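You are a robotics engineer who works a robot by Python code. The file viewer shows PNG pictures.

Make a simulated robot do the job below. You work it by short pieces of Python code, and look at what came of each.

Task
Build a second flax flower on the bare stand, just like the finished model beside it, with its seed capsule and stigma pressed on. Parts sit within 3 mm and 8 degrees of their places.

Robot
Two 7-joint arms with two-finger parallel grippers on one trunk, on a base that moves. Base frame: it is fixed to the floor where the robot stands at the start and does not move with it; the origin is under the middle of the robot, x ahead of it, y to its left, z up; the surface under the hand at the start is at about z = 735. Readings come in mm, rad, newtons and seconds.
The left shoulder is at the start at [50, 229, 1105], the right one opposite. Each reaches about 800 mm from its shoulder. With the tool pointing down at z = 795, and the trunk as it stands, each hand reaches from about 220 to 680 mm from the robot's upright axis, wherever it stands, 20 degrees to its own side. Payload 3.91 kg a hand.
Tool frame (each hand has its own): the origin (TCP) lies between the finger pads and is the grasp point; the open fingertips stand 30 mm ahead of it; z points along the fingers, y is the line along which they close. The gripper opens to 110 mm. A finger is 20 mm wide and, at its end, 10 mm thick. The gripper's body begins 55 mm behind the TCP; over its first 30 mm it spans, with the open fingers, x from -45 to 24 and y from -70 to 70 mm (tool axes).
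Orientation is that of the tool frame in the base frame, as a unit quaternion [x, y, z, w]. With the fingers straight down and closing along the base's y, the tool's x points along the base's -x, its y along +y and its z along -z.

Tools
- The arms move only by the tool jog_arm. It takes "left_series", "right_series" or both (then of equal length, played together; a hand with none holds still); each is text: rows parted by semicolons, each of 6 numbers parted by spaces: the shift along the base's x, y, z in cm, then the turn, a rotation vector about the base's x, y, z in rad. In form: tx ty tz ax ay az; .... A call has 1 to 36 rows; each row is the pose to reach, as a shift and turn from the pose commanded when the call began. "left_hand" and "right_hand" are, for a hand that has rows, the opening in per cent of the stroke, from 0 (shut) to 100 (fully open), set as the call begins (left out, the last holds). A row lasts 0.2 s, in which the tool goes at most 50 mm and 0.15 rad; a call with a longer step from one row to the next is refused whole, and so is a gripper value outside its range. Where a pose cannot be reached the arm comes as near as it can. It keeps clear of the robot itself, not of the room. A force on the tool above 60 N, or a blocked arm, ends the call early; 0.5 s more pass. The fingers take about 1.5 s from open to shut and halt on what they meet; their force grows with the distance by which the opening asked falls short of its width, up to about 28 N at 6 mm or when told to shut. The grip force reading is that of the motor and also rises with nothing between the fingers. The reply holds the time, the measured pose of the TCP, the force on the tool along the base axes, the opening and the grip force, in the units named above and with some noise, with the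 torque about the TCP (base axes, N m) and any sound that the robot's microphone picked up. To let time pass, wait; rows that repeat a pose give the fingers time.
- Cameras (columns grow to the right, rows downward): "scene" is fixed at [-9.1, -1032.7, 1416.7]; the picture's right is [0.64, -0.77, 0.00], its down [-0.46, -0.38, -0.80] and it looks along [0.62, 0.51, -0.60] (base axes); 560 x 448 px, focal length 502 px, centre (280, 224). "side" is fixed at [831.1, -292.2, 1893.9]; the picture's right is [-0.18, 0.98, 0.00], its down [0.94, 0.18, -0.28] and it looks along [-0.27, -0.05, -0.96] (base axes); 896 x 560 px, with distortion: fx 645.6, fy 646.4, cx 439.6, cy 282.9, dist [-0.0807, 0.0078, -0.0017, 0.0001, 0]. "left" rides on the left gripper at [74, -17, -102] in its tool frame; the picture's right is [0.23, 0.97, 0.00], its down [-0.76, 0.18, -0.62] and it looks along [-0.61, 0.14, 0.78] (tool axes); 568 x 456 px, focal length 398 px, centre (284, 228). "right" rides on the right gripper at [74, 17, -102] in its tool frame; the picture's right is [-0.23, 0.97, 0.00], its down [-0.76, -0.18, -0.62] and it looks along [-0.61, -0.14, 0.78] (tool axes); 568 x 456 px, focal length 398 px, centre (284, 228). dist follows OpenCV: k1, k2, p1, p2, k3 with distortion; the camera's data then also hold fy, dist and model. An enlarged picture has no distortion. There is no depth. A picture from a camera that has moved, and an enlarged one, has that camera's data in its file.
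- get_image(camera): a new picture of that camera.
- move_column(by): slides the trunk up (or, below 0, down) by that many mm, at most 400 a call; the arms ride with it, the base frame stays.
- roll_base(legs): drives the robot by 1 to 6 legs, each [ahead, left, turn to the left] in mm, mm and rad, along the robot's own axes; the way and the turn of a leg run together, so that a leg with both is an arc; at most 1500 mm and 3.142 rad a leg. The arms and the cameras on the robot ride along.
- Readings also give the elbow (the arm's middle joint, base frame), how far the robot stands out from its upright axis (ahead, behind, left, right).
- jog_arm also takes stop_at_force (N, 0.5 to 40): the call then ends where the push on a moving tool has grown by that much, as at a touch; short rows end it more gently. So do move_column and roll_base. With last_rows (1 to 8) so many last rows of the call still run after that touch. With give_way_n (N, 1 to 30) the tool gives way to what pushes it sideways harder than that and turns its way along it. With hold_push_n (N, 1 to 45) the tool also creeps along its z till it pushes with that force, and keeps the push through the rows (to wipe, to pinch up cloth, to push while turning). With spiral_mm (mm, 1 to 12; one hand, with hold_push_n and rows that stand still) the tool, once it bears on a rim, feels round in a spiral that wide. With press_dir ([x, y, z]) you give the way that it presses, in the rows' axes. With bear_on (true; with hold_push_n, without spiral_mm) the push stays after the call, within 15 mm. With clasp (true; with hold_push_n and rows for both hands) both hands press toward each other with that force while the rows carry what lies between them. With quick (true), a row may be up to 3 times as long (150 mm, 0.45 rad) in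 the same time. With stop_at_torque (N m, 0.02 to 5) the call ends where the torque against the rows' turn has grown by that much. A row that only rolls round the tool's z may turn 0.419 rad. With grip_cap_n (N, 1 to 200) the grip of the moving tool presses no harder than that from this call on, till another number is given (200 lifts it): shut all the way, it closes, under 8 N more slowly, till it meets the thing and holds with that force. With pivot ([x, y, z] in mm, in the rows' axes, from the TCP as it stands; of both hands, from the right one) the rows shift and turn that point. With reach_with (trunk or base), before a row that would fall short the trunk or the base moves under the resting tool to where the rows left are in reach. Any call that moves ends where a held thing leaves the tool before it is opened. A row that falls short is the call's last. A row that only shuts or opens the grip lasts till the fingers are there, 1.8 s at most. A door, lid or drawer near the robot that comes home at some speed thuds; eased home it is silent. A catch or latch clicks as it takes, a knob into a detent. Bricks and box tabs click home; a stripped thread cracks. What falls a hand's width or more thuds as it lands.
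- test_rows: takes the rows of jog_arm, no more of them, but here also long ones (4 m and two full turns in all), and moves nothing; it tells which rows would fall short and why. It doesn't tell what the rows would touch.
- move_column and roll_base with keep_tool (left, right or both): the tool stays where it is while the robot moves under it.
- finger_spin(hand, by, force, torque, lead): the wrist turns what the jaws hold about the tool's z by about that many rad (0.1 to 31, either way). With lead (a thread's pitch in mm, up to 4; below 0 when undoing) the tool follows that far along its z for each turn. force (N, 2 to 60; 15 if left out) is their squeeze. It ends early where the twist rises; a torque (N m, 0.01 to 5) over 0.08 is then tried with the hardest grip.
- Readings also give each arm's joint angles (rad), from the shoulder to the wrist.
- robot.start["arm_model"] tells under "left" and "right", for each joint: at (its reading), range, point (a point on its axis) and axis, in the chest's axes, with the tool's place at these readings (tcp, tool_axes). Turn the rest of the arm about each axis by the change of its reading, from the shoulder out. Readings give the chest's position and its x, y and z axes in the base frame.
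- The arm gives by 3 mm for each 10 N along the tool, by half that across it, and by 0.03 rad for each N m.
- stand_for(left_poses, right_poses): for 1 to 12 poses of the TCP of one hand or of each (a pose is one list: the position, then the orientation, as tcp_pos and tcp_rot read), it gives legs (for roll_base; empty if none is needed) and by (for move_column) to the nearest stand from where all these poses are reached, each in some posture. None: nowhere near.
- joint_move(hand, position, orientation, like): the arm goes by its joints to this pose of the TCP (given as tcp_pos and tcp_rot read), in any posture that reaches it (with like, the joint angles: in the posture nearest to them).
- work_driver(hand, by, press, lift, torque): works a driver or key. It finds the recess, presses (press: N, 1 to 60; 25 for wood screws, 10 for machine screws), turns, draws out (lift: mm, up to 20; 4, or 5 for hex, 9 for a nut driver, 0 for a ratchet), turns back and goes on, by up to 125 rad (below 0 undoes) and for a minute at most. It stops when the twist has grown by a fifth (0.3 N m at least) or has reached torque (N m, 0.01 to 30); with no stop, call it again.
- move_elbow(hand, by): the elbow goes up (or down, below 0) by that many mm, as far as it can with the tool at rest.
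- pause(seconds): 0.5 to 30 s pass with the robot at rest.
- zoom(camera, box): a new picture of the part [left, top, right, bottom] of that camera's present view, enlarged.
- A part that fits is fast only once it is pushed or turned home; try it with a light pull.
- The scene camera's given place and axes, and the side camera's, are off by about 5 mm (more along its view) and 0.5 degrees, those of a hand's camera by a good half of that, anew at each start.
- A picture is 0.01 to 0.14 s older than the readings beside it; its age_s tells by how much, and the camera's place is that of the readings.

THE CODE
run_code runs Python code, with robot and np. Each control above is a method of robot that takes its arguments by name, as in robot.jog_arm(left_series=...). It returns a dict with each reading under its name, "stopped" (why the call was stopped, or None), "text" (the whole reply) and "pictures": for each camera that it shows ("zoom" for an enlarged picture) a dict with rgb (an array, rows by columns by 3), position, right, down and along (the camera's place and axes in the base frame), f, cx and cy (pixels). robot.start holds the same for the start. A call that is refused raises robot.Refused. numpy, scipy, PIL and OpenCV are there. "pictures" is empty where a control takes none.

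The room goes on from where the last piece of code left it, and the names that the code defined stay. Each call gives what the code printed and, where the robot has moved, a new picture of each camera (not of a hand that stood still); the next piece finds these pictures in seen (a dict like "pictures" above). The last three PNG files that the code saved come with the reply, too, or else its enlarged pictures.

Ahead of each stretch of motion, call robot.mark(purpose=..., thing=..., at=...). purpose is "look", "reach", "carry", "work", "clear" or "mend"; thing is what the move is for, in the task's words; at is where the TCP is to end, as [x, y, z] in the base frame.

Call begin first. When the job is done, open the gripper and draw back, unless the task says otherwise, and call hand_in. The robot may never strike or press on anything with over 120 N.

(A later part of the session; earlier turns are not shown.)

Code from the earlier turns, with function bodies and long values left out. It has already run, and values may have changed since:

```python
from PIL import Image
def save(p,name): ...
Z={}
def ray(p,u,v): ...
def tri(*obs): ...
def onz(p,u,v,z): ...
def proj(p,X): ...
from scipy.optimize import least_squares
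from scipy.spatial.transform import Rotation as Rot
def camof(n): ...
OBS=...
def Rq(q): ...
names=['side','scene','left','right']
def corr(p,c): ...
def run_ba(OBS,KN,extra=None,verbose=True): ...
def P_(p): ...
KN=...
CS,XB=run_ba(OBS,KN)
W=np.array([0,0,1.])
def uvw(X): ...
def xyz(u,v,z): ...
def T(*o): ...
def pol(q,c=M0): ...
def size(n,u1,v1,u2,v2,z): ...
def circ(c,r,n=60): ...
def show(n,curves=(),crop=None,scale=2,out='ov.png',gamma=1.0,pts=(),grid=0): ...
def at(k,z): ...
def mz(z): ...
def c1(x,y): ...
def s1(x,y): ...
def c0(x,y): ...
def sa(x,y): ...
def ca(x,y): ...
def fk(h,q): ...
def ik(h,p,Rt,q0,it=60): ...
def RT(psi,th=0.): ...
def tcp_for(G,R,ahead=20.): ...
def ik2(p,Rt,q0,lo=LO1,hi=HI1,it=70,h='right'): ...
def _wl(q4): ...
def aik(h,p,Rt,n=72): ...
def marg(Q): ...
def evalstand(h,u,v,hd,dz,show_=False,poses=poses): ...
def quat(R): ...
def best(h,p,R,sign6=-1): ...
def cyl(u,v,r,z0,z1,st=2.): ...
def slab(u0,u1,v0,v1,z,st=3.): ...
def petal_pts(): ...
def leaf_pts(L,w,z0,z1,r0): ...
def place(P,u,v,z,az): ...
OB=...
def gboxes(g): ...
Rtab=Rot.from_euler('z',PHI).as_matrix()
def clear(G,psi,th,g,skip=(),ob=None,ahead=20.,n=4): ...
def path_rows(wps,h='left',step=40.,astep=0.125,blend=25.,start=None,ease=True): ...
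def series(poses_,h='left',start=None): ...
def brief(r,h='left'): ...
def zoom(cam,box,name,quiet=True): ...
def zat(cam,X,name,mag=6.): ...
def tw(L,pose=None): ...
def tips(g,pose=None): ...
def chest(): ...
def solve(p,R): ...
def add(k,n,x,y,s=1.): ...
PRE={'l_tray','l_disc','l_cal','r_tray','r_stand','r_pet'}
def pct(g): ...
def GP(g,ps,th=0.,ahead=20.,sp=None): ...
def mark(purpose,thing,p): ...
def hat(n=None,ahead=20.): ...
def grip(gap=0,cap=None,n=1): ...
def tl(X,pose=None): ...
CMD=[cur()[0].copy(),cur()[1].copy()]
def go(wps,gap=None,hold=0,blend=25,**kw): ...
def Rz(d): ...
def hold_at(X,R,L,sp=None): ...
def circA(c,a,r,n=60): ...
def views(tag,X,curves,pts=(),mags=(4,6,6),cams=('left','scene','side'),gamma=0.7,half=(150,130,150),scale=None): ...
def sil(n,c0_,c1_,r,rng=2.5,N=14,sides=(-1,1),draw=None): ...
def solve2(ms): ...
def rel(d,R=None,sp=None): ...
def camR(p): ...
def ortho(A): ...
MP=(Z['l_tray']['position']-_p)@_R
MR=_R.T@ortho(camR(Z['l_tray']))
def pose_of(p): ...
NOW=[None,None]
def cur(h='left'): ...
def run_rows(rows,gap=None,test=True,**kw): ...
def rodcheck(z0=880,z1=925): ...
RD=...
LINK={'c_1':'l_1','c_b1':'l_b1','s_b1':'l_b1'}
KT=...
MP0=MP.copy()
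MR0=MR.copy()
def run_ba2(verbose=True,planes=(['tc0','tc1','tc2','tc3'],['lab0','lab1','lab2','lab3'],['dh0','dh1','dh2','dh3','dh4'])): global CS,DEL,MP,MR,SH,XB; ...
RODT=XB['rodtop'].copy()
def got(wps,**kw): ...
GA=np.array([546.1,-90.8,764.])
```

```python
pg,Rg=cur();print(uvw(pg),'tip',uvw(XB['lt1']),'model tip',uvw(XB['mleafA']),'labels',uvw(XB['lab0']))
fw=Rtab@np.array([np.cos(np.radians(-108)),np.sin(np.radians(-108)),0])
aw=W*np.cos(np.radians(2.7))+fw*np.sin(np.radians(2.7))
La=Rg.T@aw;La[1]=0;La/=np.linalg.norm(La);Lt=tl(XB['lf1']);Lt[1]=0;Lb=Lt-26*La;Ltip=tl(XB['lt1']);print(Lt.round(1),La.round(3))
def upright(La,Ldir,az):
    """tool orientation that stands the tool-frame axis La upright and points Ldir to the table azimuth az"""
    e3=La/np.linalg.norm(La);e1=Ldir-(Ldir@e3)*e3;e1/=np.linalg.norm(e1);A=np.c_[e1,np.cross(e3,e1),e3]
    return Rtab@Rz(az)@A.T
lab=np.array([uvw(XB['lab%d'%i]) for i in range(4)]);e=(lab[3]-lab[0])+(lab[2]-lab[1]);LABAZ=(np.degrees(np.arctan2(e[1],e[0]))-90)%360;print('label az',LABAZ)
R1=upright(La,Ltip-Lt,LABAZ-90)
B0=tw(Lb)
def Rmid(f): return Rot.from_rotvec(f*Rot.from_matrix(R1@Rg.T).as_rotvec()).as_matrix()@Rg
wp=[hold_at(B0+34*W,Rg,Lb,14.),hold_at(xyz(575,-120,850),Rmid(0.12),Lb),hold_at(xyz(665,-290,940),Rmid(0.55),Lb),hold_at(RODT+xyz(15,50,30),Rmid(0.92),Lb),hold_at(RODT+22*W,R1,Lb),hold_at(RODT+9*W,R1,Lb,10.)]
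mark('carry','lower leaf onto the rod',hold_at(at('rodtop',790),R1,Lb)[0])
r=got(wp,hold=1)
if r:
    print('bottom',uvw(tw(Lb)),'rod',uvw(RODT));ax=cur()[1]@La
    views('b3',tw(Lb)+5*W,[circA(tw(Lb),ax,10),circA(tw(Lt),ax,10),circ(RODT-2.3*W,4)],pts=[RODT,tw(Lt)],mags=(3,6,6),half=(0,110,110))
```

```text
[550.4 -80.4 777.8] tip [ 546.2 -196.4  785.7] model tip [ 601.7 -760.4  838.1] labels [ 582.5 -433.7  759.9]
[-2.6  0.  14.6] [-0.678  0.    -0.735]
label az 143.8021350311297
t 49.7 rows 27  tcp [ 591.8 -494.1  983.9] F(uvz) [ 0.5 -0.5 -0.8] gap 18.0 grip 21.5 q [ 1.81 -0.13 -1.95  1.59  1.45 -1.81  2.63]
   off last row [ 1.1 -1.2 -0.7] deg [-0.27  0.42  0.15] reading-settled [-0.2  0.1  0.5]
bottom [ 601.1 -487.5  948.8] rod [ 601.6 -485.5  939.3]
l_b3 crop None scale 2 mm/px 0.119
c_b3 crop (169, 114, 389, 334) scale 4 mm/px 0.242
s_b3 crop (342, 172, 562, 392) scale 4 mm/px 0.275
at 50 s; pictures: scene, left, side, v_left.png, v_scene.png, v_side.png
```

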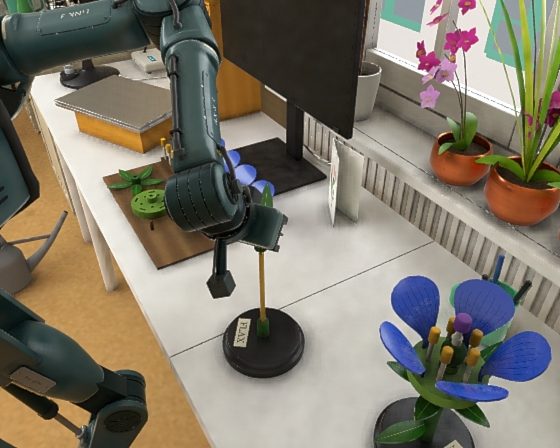

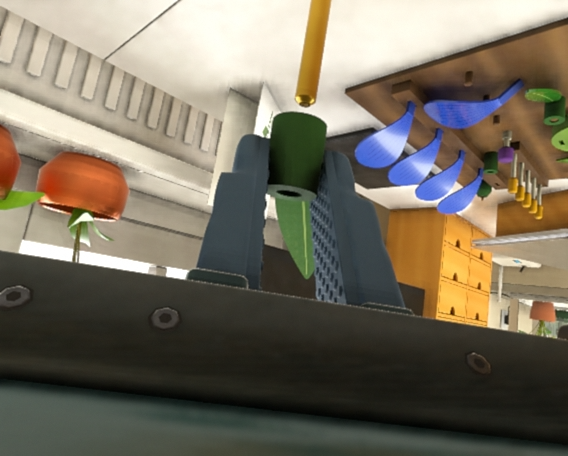

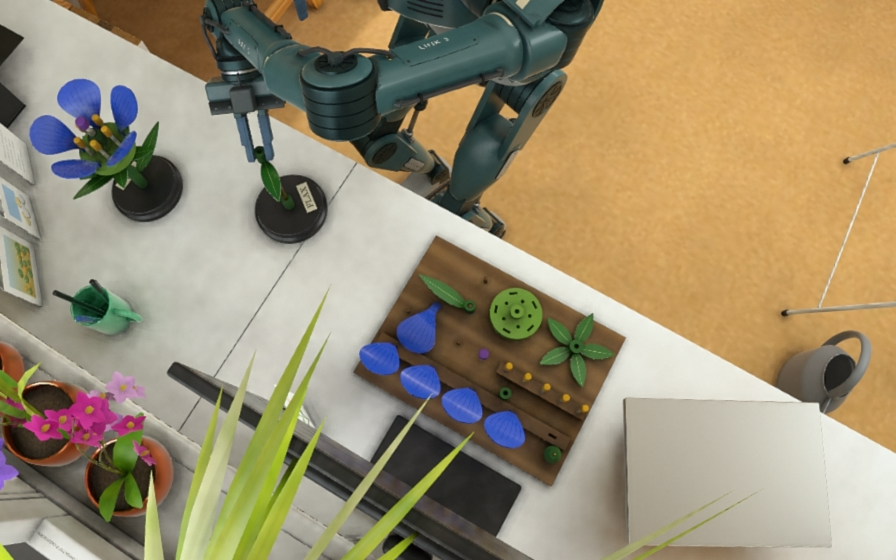

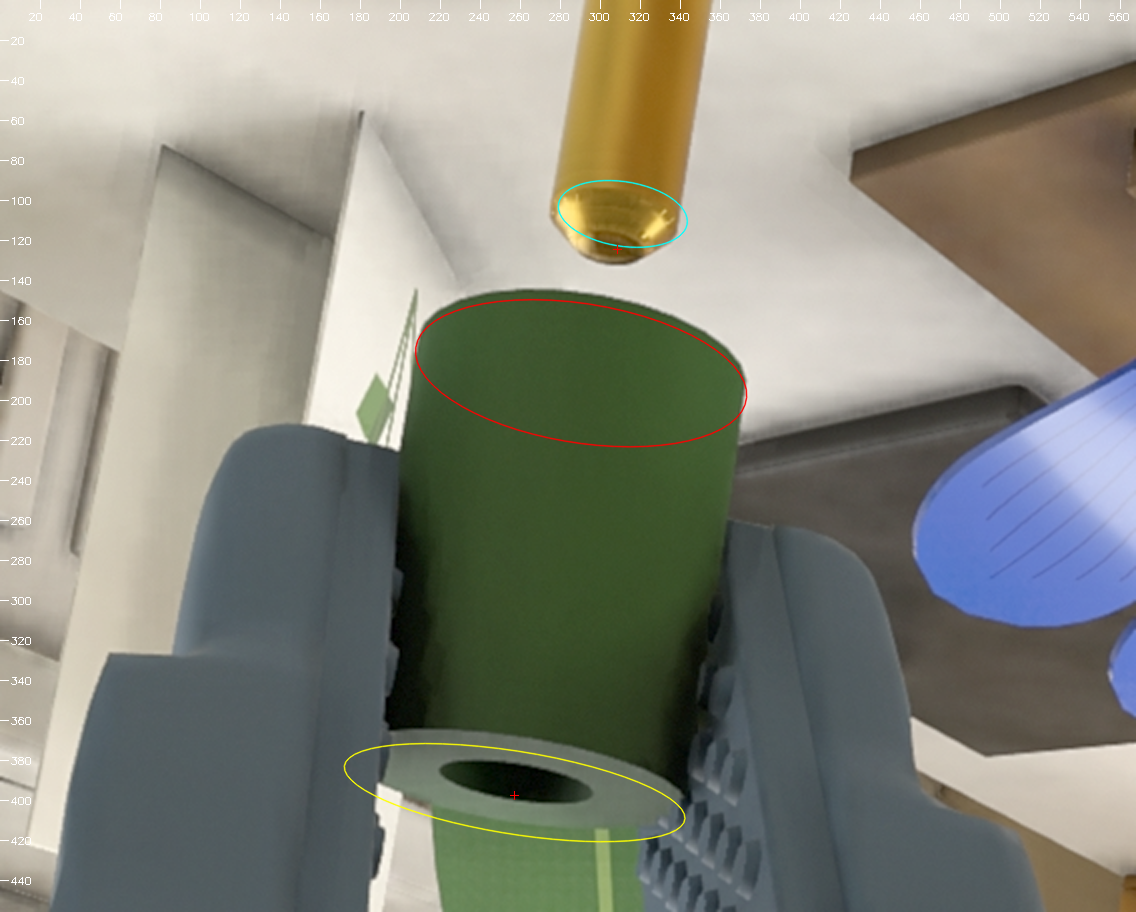

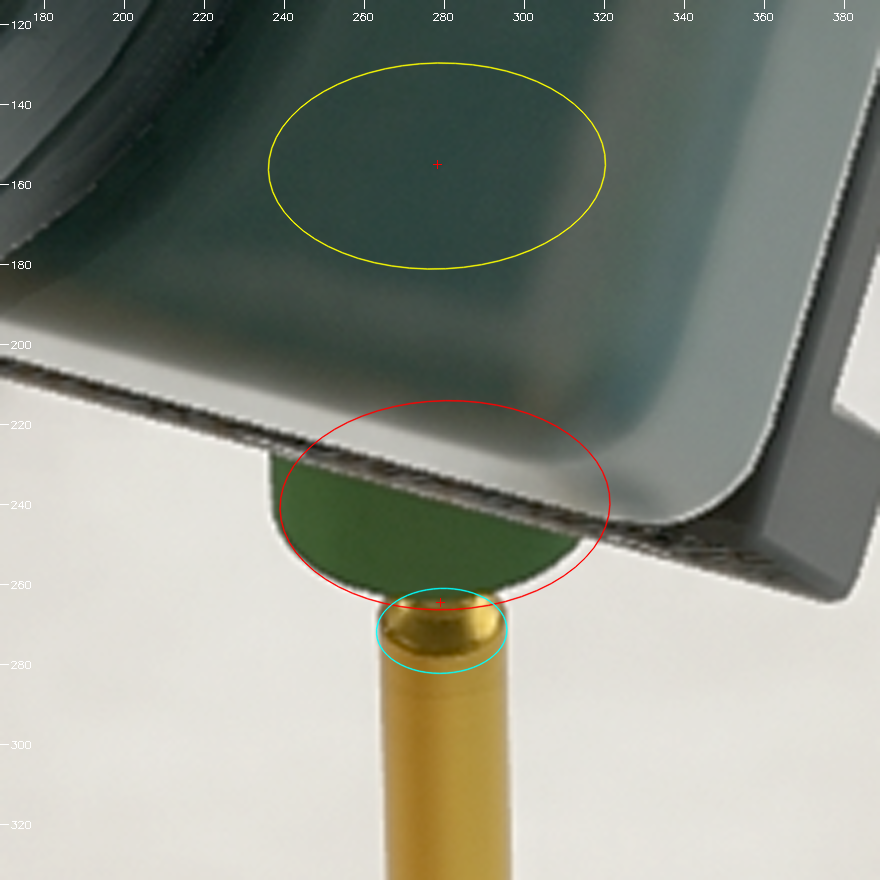

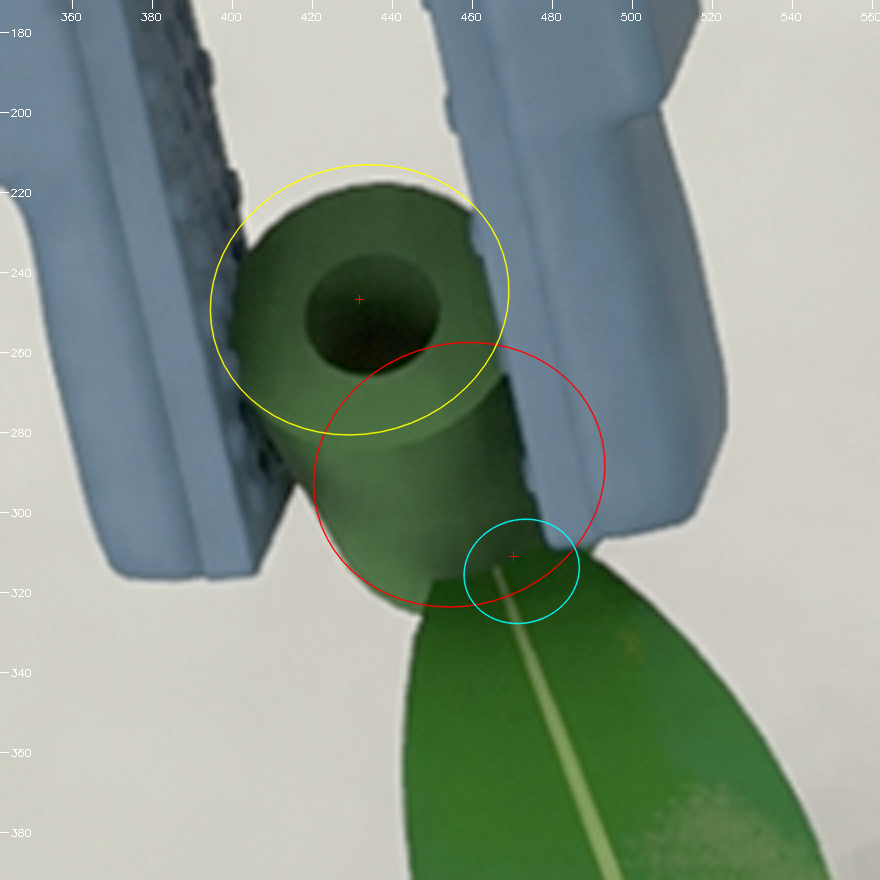

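```python
def off3(*ms):
    """ms: (picture, point, du, dv in picture px; None to leave one out) -> 3-D shift"""
    A=[];b=[]
    for n,X,du,dv in ms:
        J=np.array([(proj(n,X+0.5*e)-proj(n,X-0.5*e)) for e in np.eye(3)]).T;k=np.linalg.norm(J[0])
        for row,val in zip(J,(du,dv)):
            if val is not None: A.append(row/k);b.append(val/k)
    A=np.array(A);b=np.array(b);x=np.linalg.lstsq(A,b,rcond=None)[0];return x,(A@x-b).round(2)
top,e=tri(('s_b3',435,250.75),('l_b3',258+3,390.5));print('top',uvw(top),e,'pred',uvw(tw(Lt)))
d,e=off3(('c_b3',tw(Lb),-2.7,-2.5),('s_b3',tw(Lb),1.5,3.2),('l_b3',tw(Lb),2.5,None));print(uvw(d),e)
mis=tw(Lb)+d-RODT;print('bottom-rod',uvw(mis),'top-rod',uvw(top-RODT),'axis',np.degrees(Rtab.T@(cur()[1]@La))[:2].round(2))
```

```text
top [ 601.5 -486.4  973.7] [0.0, 0.0] pred [ 601.3 -487.2  974.8]
[ 0.3  1.  -0. ] [ 0.43 -0.01  0.24 -0.19  0.14]
bottom-rod [-0.3 -0.9  9.4] top-rod [-0.1 -0.9 34.4] axis [0.45 0.52]
at 50 s; pictures: none, as the robot has not moved
```

```python
cor=-np.r_[mis[:2],0]
zb=tw(Lb)[2]
print(robot.test_rows(left_series=series([rel(-80*W),rel((788-zb)*W)],start=CMD))['text'])
r=go([rel(cor-4*W,sp=3.),rel(cor-16*W,sp=2.),rel(cor-40*W,sp=5.)],blend=10,stop_at_force=4)
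print('bottom',uvw(tw(Lb)+d))
if r and not r['stopped']:
    m=tw(Lb)+d-RODT;cor=-np.r_[m[:2],0]*0.7;zb=tw(Lb)[2]
    r=go([rel(cor-8*W,sp=5.),rel(cor+(795-zb)*W,sp=10.),rel(cor+(787-zb)*W,sp=1.2)],blend=10,hold=1,stop_at_force=6,give_way_n=2)
    print('bottom',uvw(tw(Lb)+d),'tip',uvw(tw(Ltip)),pol(uvw(tw(Ltip)),uvw(RODT)))
ax=cur()[1]@La
views('b4',tw(Lb)+5*W,[circA(tw(Lb)+d,ax,10),circA(tw(Lt)+d,ax,10),circ(at('rodtop',790),10)],pts=[tw(Ltip)],mags=(2,5),cams=('left','side'),half=(0,200))
```

```text
every row is in reach
t 52.8 rows 13  tcp [ 592.8 -493.   943.2] F(uvz) [ 0.6 -0.6 -0.6] gap 18.0 grip 22.0 q [ 1.73 -0.14 -2.01  1.57  1.39 -1.77  2.66]
   off last row [ 1.9 -1.  -1.4] deg [-0.22  0.34  0.04] reading-settled [-1.3  1.   0.7]
bottom [ 602.5 -485.4  908.1]
t 59.2 rows 21 STOP: stopped in row 20 (left hand): the force on the tool changed by as much as was asked; the commanded pose now lies on the row's line, as far along as the tool got tcp [ 590.7 -491.3  825.6] F(uvz) [-0.8  0.6 -0.3] gap 18.0 grip 21.8 q [ 1.47 -0.22 -2.17  1.38  1.22 -1.64  2.69]
   off last row [0.3 0.7 2.2] deg [-0.26  0.41  0.07] reading-settled [-0.  -1.2  0.9]
bottom [ 600.3 -483.7  790.5] tip [ 661.9 -400.   837.5] r=104.6 az=54.8 z=837.5
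l_b4 crop None scale 2 mm/px 0.179
s_b4 crop (252, 82, 652, 482) scale 3 mm/px 0.375
at 59 s; pictures: scene, left, side, v_left.png, v_side.png
```

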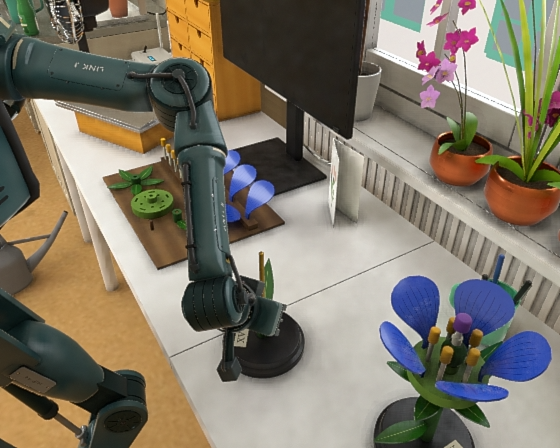

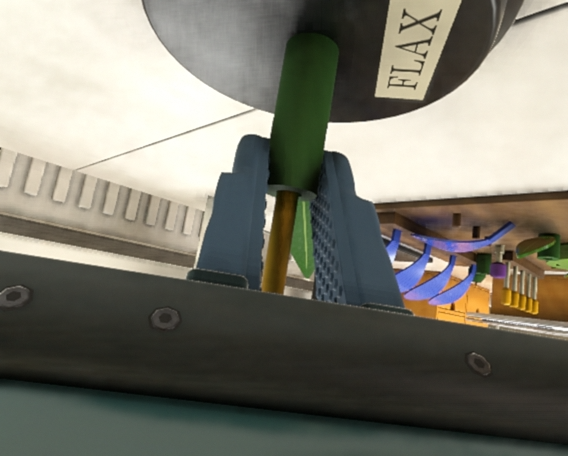

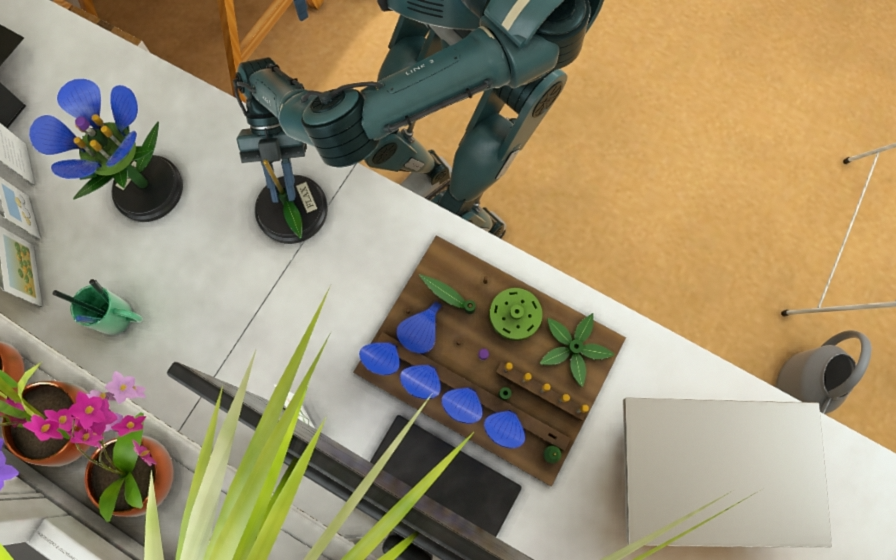

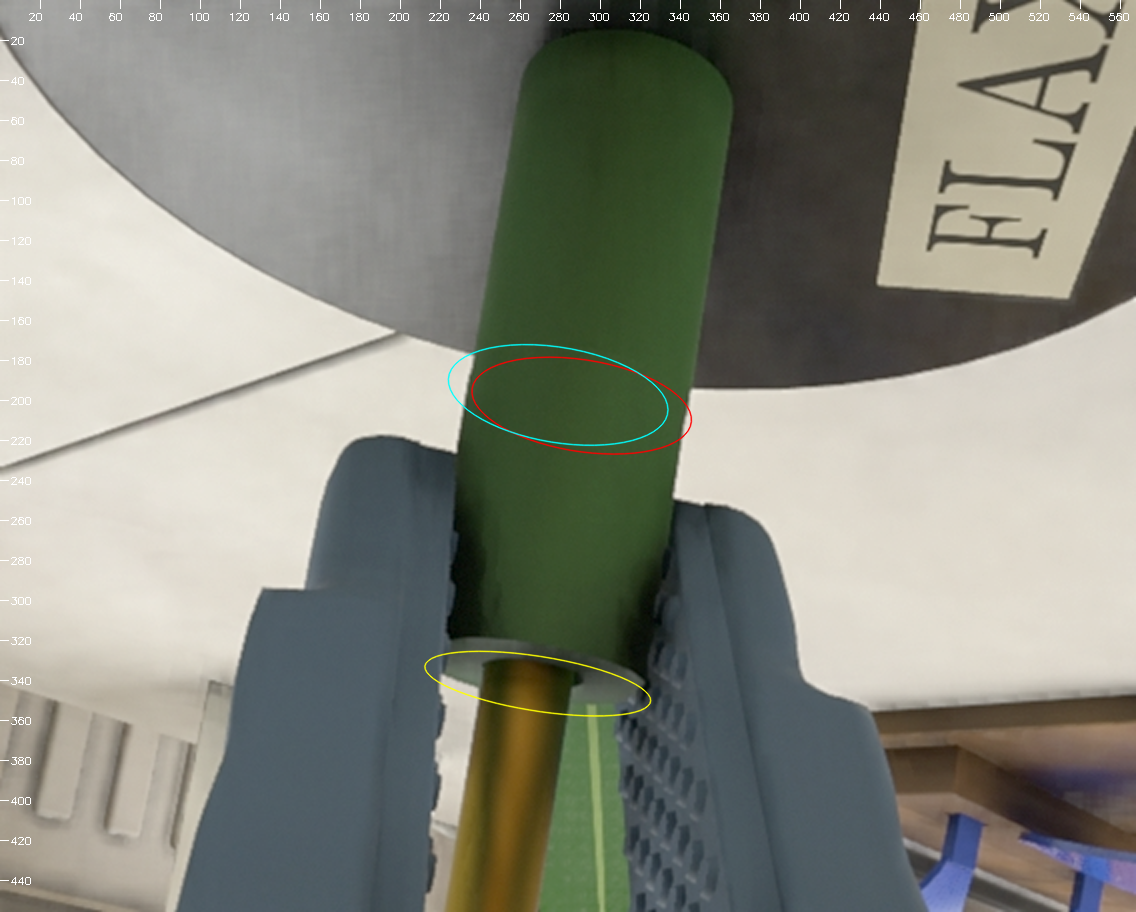

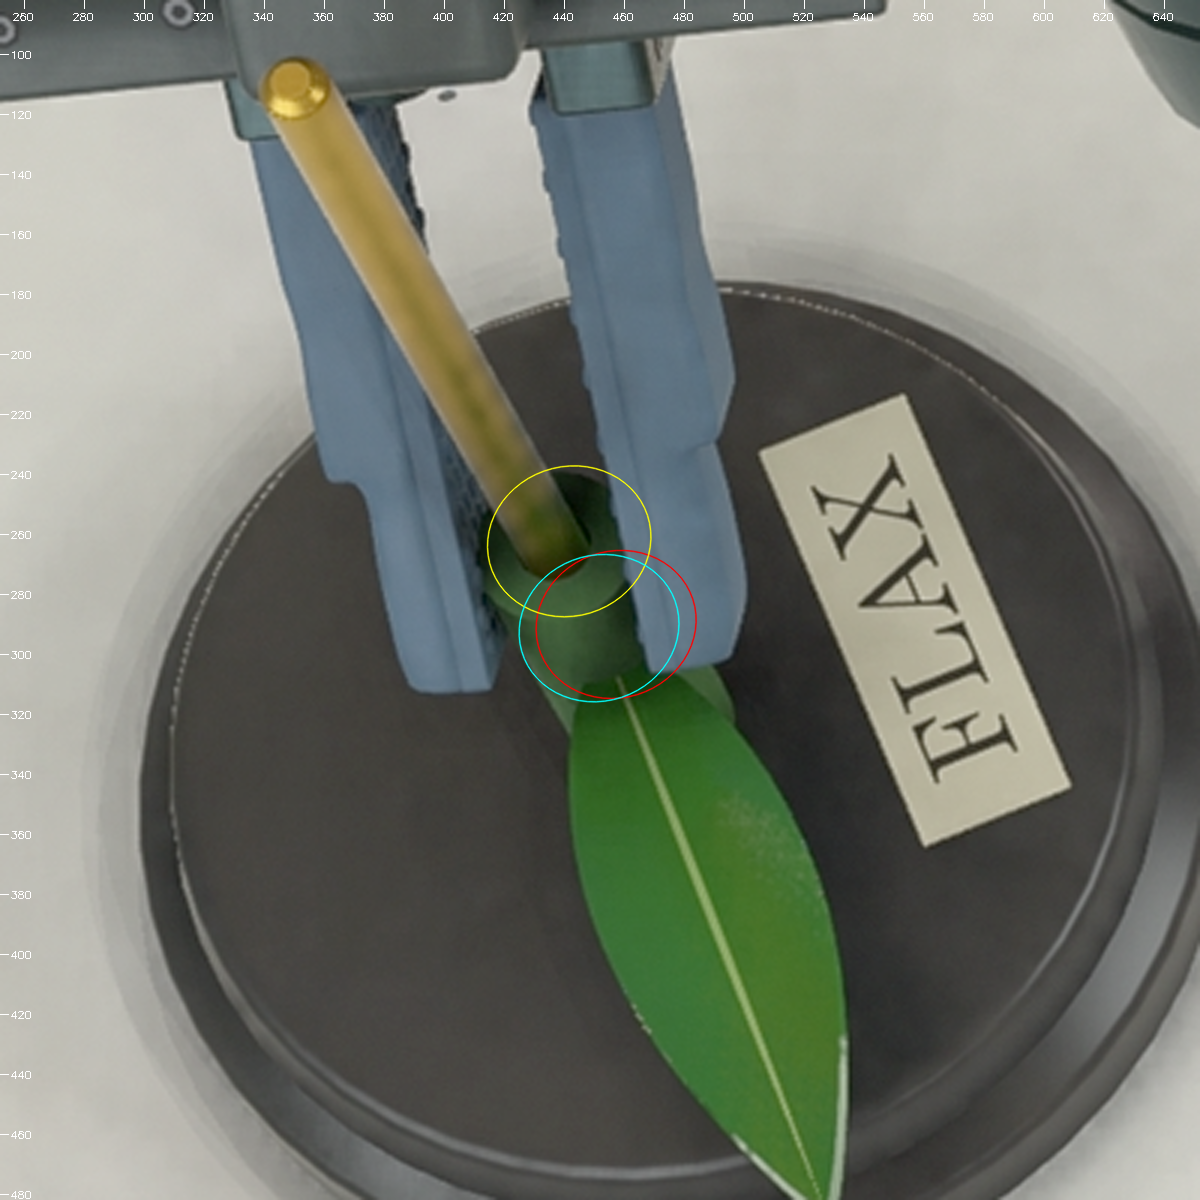

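```python
for k in ('lf1','bl1'): OB.pop(k)
RU=uvw(RODT)
OB['rod']=cyl(RU[0],RU[1],4,760,939.3);OB['stem']=cyl(RU[0],RU[1],10,760,816);OB['leafA']=place(leaf_pts(105,14,6,48,9),RU[0],RU[1],790,54)
OB['model']=np.r_[cyl(705.6,-761,105,880,985,8),cyl(705.6,-761,10,985,999,4)]
OB['monitor']=np.array([[922,v,z] for v in range(-290,320,15) for z in range(940,1300,15)],float)
def pathclear(wps,g,skip=(),first=0,held=None):
    rows=path_rows(wps,start=CMD);out=[]
    for i,(p,R) in enumerate(rows[first:]):
        Rt=Rtab.T@R;pt=Rtab.T@p
        for k,P in OB.items():
            if k in skip or np.linalg.norm(P.mean(0)-pt)>520: continue
            L=(P-pt)@Rt
            out.append(min((round(float(np.linalg.norm(np.maximum(np.abs(L-c)-h,0),axis=1).min()),1),k,nm,i+first) for nm,c,h in gboxes(g)+(held or [])))
    out.sort();seen_=set();res=[]
    for o in out:
        if o[1] not in seen_: seen_.add(o[1]);res.append(o)
    return len(rows),res[:5]
back=CMD[0]-55*CMD[1][:,2]
G2=np.array([713.8,37.8,772.])
wp=[(back,CMD[1],22.),GP((545,-470,905),25,30),GP((580,-300,920),10,10),GP(G2+[-10,-20,85],0,0),GP(G2+[0,0,32],0,0,sp=22.)]
print(pathclear(wp,32,('tray',)))
mark('clear','lower leaf',back)
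r=grip(32)
mark('reach','second stem tube',GP(G2,0,0)[0])
r=got(wp,hold=1)
if r:
    views('c0',XB['sp2'],[circ(XB['sp2'],10),circ(at('sp2',742),10)]+tips(33.6),pts=[XB['sp2']],mags=(3,6),cams=('left','scene'),half=(0,150))
```

```text
(22, [(4.8, 'stem', 'tip', 0), (10.8, 'rod', 'tip', 0), (16.2, 'leafA', 'tip', 0), (18.2, 'st1', 'tip', 19), (18.7, 'st0', 'tip', 20)])
t 60.0 stopped None tcp [ 590.7 -492.5  826.5] F [-0.3, 0.5, -0.5] gap 31.9 grip 0.1 q [ 1.47 -0.22 -2.17  1.38  1.22 -1.64  2.69]
t 65.0 rows 23  tcp [715.1  36.7 823.9] F(uvz) [-0.6 -0.   0.7] gap 31.9 grip 0.1 q [ 1.46  1.46 -1.98  1.53  1.57 -1.05  0.42]
   off last row [ 1.6 -0.4 -0.2] deg [0.18 0.04 0.09] reading-settled [ 0.2 -2.3 -0.1]
l_c0 crop None scale 2 mm/px 0.139
c_c0 crop (129, 73, 429, 373) scale 3 mm/px 0.413
at 65 s; pictures: scene, left, side, v_left.png, v_scene.png
```

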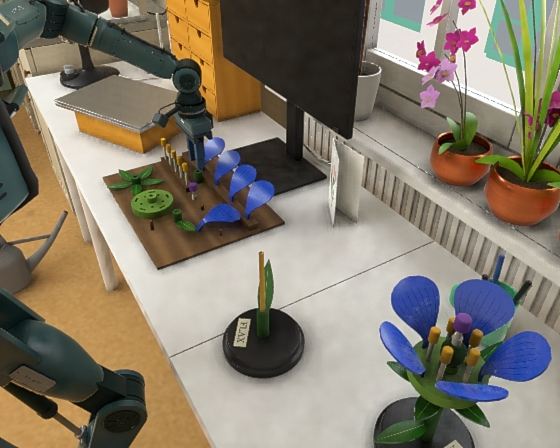

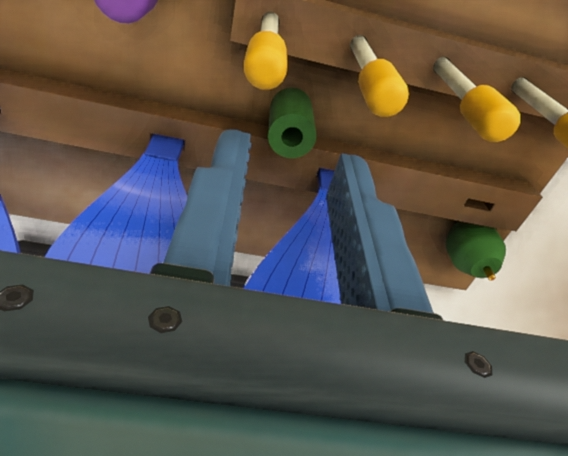

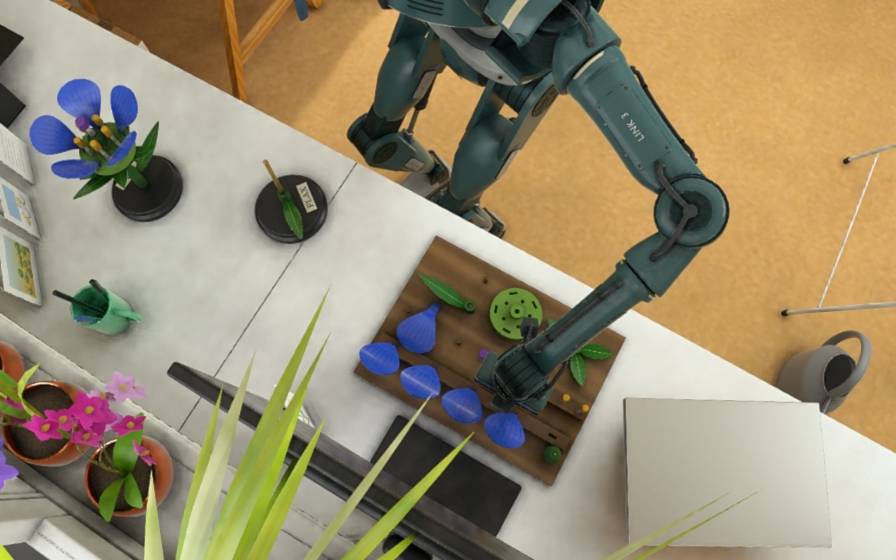

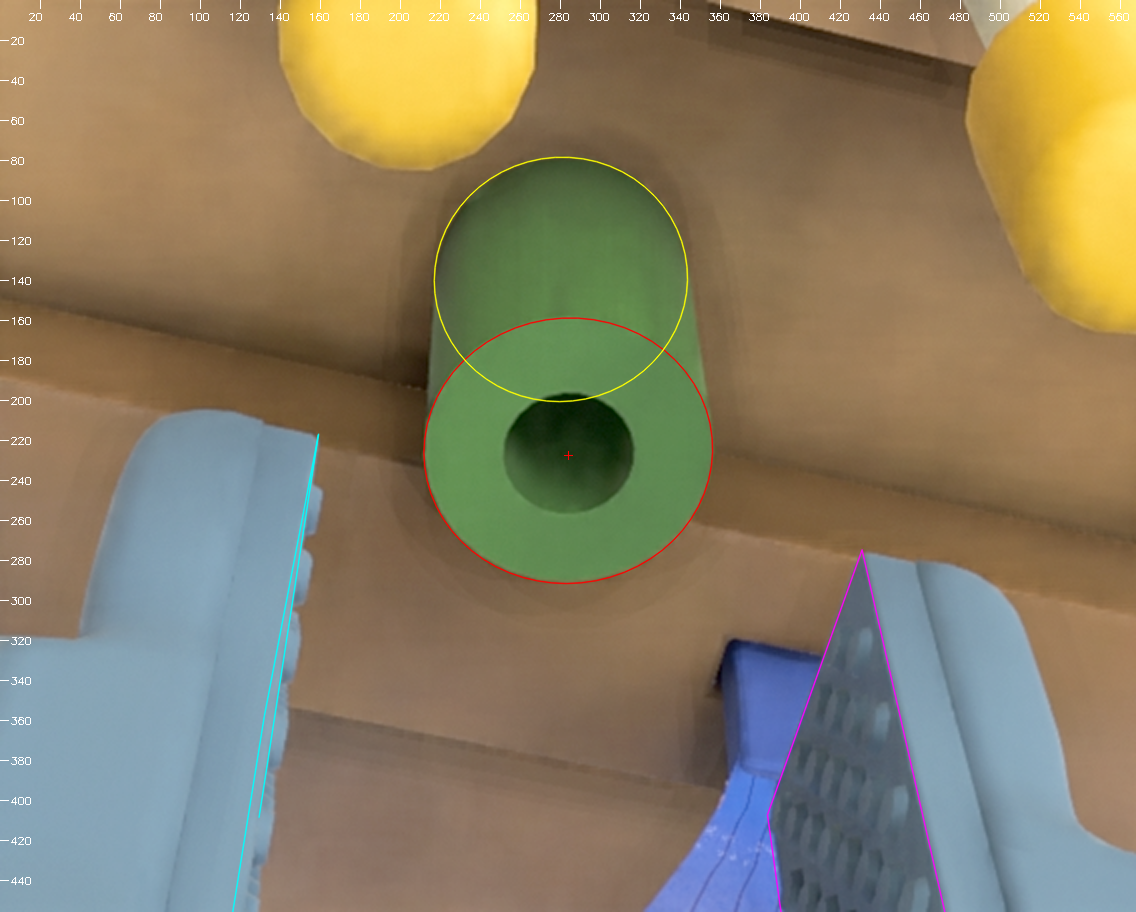

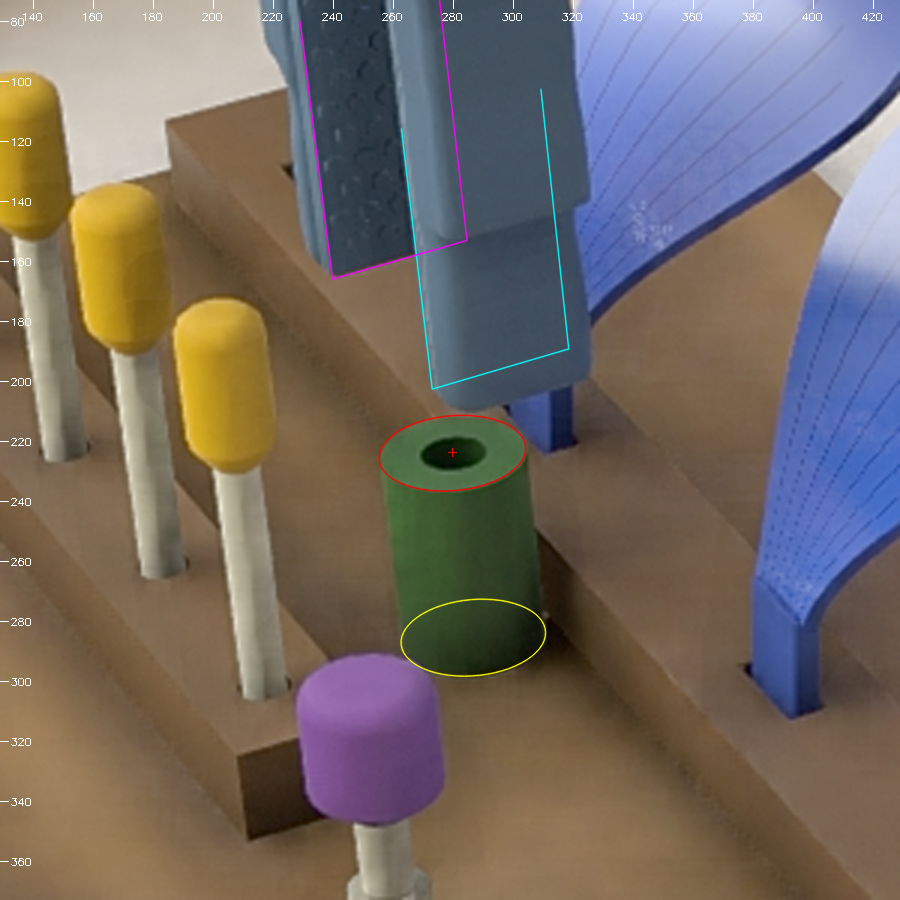

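```python
zoom('left',[220,0,568,280],'l_c1')
tipA=xyz(RU[0]+104.5*np.cos(np.radians(54)),RU[1]+104.5*np.sin(np.radians(54)),835)
zat('side',tipA,'s_la',6);zat('scene',tipA,'c_la',6)
mark('reach','second stem tube',GP(G2,0,0)[0])
r=got([GP(G2,0,0,sp=12.)],blend=15,hold=1)
print('tube top in tool',tl(XB['sp2']).round(1))
if abs(tl(XB['sp2'])[1])<2:
    r=grip(0,cap=20)
    pg,Rg=cur();Lt=tl(XB['sp2']);Lt[1]=0;La=Rg.T@W;La[1]=0;La/=np.linalg.norm(La);Lb=Lt-30*La;print(Lt.round(1))
    R1=upright(La,np.array([-1.,0,0]),-25);B0=tw(Lb);OB.pop('sp2')
    wp=[hold_at(B0+50*W,Rg,Lb,22.),hold_at(B0+115*W+xyz(-8,-25,0),Rg,Lb),hold_at(RODT+xyz(15,90,30),R1,Lb),hold_at(RODT+22*W,R1,Lb),hold_at(RODT+8*W,R1,Lb,10.)]
    print(pathclear(wp,20,('tray',),held=[('part',Lb+15*La,[10,10,15])]))
    mark('carry','second stem tube onto the rod',hold_at(at('rodtop',837),R1,Lb)[0])
    r=got(wp,hold=1)
    print('bottom',uvw(tw(Lb)),'rod',uvw(RODT));ax=cur()[1]@La
    views('c2',tw(Lb)+5*W,[circA(tw(Lb),ax,10),circA(tw(Lt),ax,10),circ(RODT-2.3*W,4)],pts=[RODT,tw(Lt)],mags=(3,6),cams=('left','scene'),half=(0,110))
    a=show('s_la',pts=[tipA],crop=(380,210,520,350),scale=3,grid=20,out=None);b=show('c_la',pts=[tipA],crop=(210,154,350,294),scale=3,grid=20,out=None)
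    Image.fromarray(np.hstack([a,b])).save('ov3.png')
```

```text
t 66.2 rows 5  tcp [715.   40.  792.1] F(uvz) [-0.7  0.2 -0.3] gap 31.9 grip 0.0 q [ 1.38  1.41 -2.    1.46  1.61 -0.95  0.39]
   off last row [ 2.9  1.9 -0.1] deg [0.19 0.04 0.19] reading-settled [-0.1 -1.6  0.1]
tube top in tool [ 1.3 -2.2 20.1]
at 66 s; pictures: scene, left, side, 184_zoom.png, 186_zoom.png, 188_zoom.png
```

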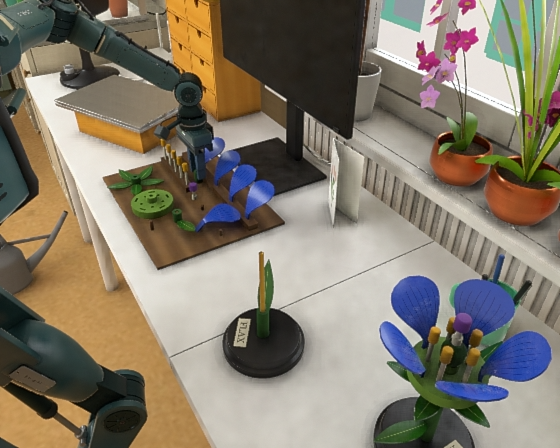

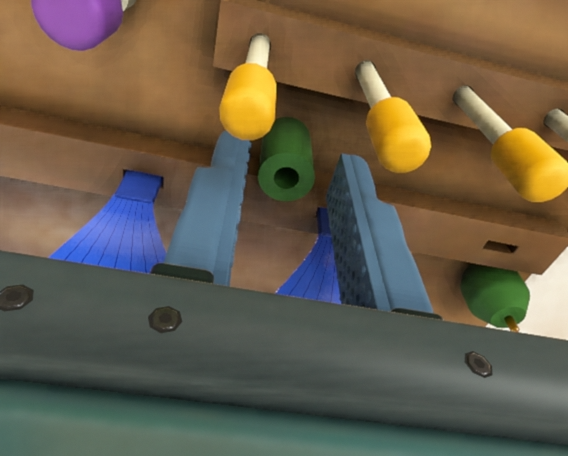

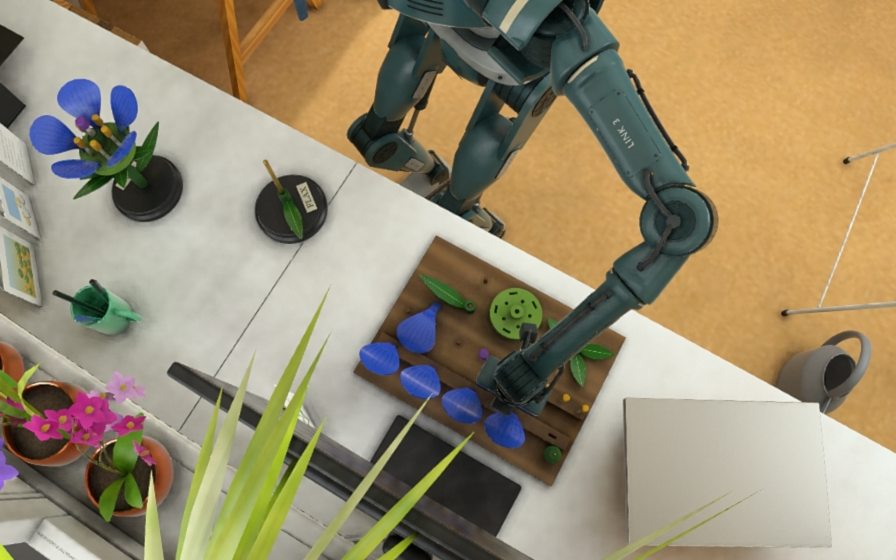

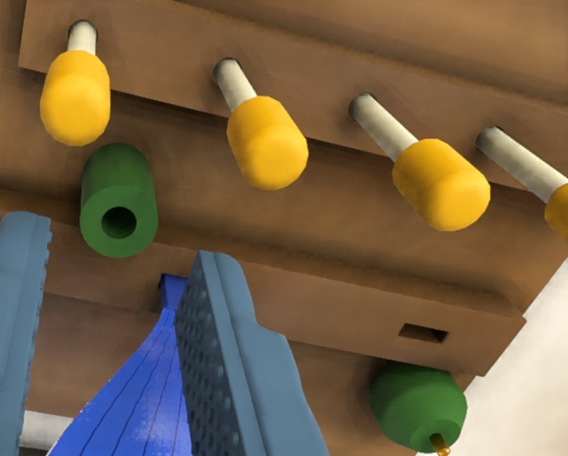

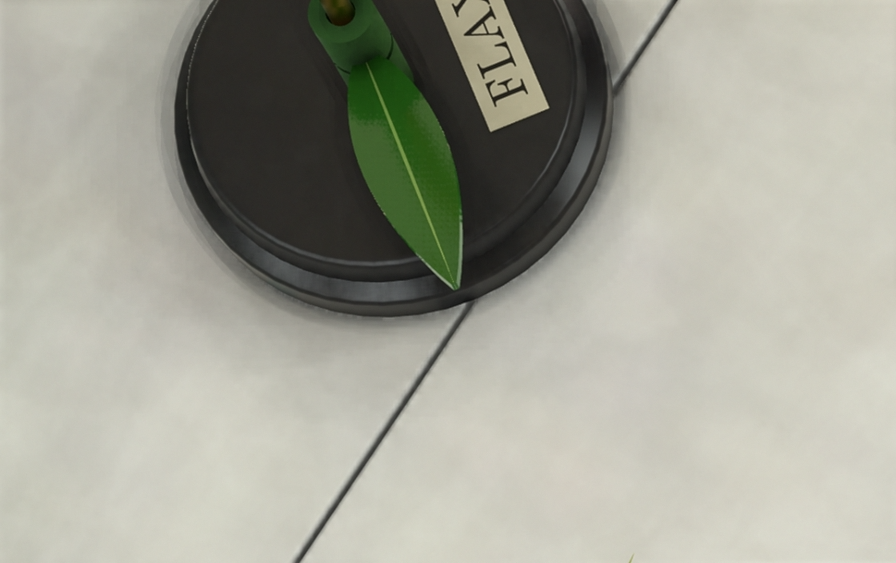

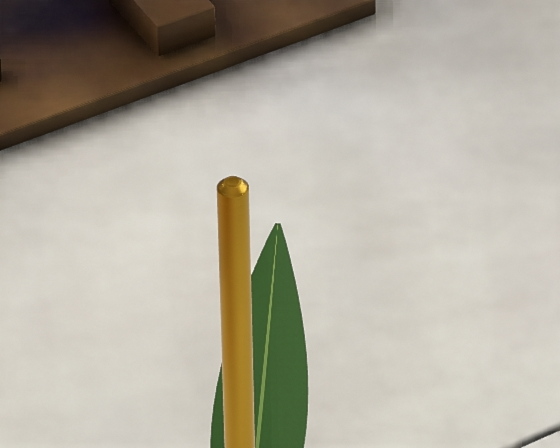

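```python
q,e=T(('s_la',456,289),('c_la',278.5,224));print('leaf A tip',pol(q,RU),e)
def centre_and_grip(X,cap,axes=(0,1)):
    l=tl(X);p,R=cur();d_=sum(l[a]*R[:,a] for a in axes)
    return run_rows([rel(d_)]*3,gap=0,grip_cap_n=cap,test=False)
r=centre_and_grip(XB['sp2'],20,axes=(1,));print(tl(XB['sp2']).round(1))
if r['left_grasp_force']<10: r=grip(0)
pg,Rg=cur();Lt=tl(XB['sp2']);Lt[1]=0;La=Rg.T@W;La[1]=0;La/=np.linalg.norm(La);Lb=Lt-30*La;print(Lt.round(1))
R1=upright(La,np.array([-1.,0,0]),-25);B0=tw(Lb);OB.pop('sp2')
wp=[hold_at(B0+50*W,Rg,Lb,22.),hold_at(B0+115*W+xyz(-8,-25,0),Rg,Lb),hold_at(RODT+xyz(15,90,30),R1,Lb),hold_at(RODT+22*W,R1,Lb),hold_at(RODT+8*W,R1,Lb,10.)]
print(pathclear(wp,20,('tray',),held=[('part',Lb+15*La,[10,10,15])]))
mark('carry','second stem tube onto the rod',hold_at(at('rodtop',837),R1,Lb)[0])
r=got(wp,hold=1)
print('bottom',uvw(tw(Lb)),'rod',uvw(RODT),r['chest position']);ax=cur()[1]@La
views('c2',tw(Lb)+5*W,[circA(tw(Lb),ax,10),circA(tw(Lt),ax,10),circ(RODT-2.3*W,4)],pts=[RODT,tw(Lt)],mags=(3,6),cams=('left','scene'),half=(0,110))
```

```text
leaf A tip r=106.4 az=54.3 z=833.3 [0.1, 0.1]
t 67.0 rows 3  tcp [713.4  36.8 791.2] F(uvz) [-0.3 -0.2 -0.7] gap 18.9 grip 18.3 q [ 1.38  1.41 -2.    1.47  1.6  -0.95  0.4 ]
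   off last row [ 1.2  0.9 -0.9] deg [ 0.23 -0.    0.1 ] reading-settled [-0.9 -0.7  1.9]
[-0.4  0.9 19.3]
[-0.4  0.  19.3]
(20, [(1.6, 'rack', 'part', 0), (8.0, 'rod', 'part', 19), (14.6, 'P4', 'tip', 0), (18.2, 'st1', 'fing', 0), (18.3, 'st0', 'fing', 0)])
t 71.4 rows 21  tcp [ 599.9 -486.1  997.3] F(uvz) [-0.2  0.5 -1.2] gap 18.9 grip 17.6 q [ 1.7   0.28 -1.69  1.66  1.68 -1.48  1.28]
   off last row [-0.2  0.2 -0.3] deg [0.25 0.02 0.24] reading-settled [-0.9 -0.4 -0.1]
bottom [ 600.2 -486.2  948. ] rod [ 601.6 -485.5  939.3] [64.6, -391.3, 1176.9]
l_c2 crop None scale 2 mm/px 0.135
c_c2 crop (169, 114, 389, 334) scale 4 mm/px 0.242
at 71 s; pictures: scene, left, side, v_left.png, v_scene.png
```

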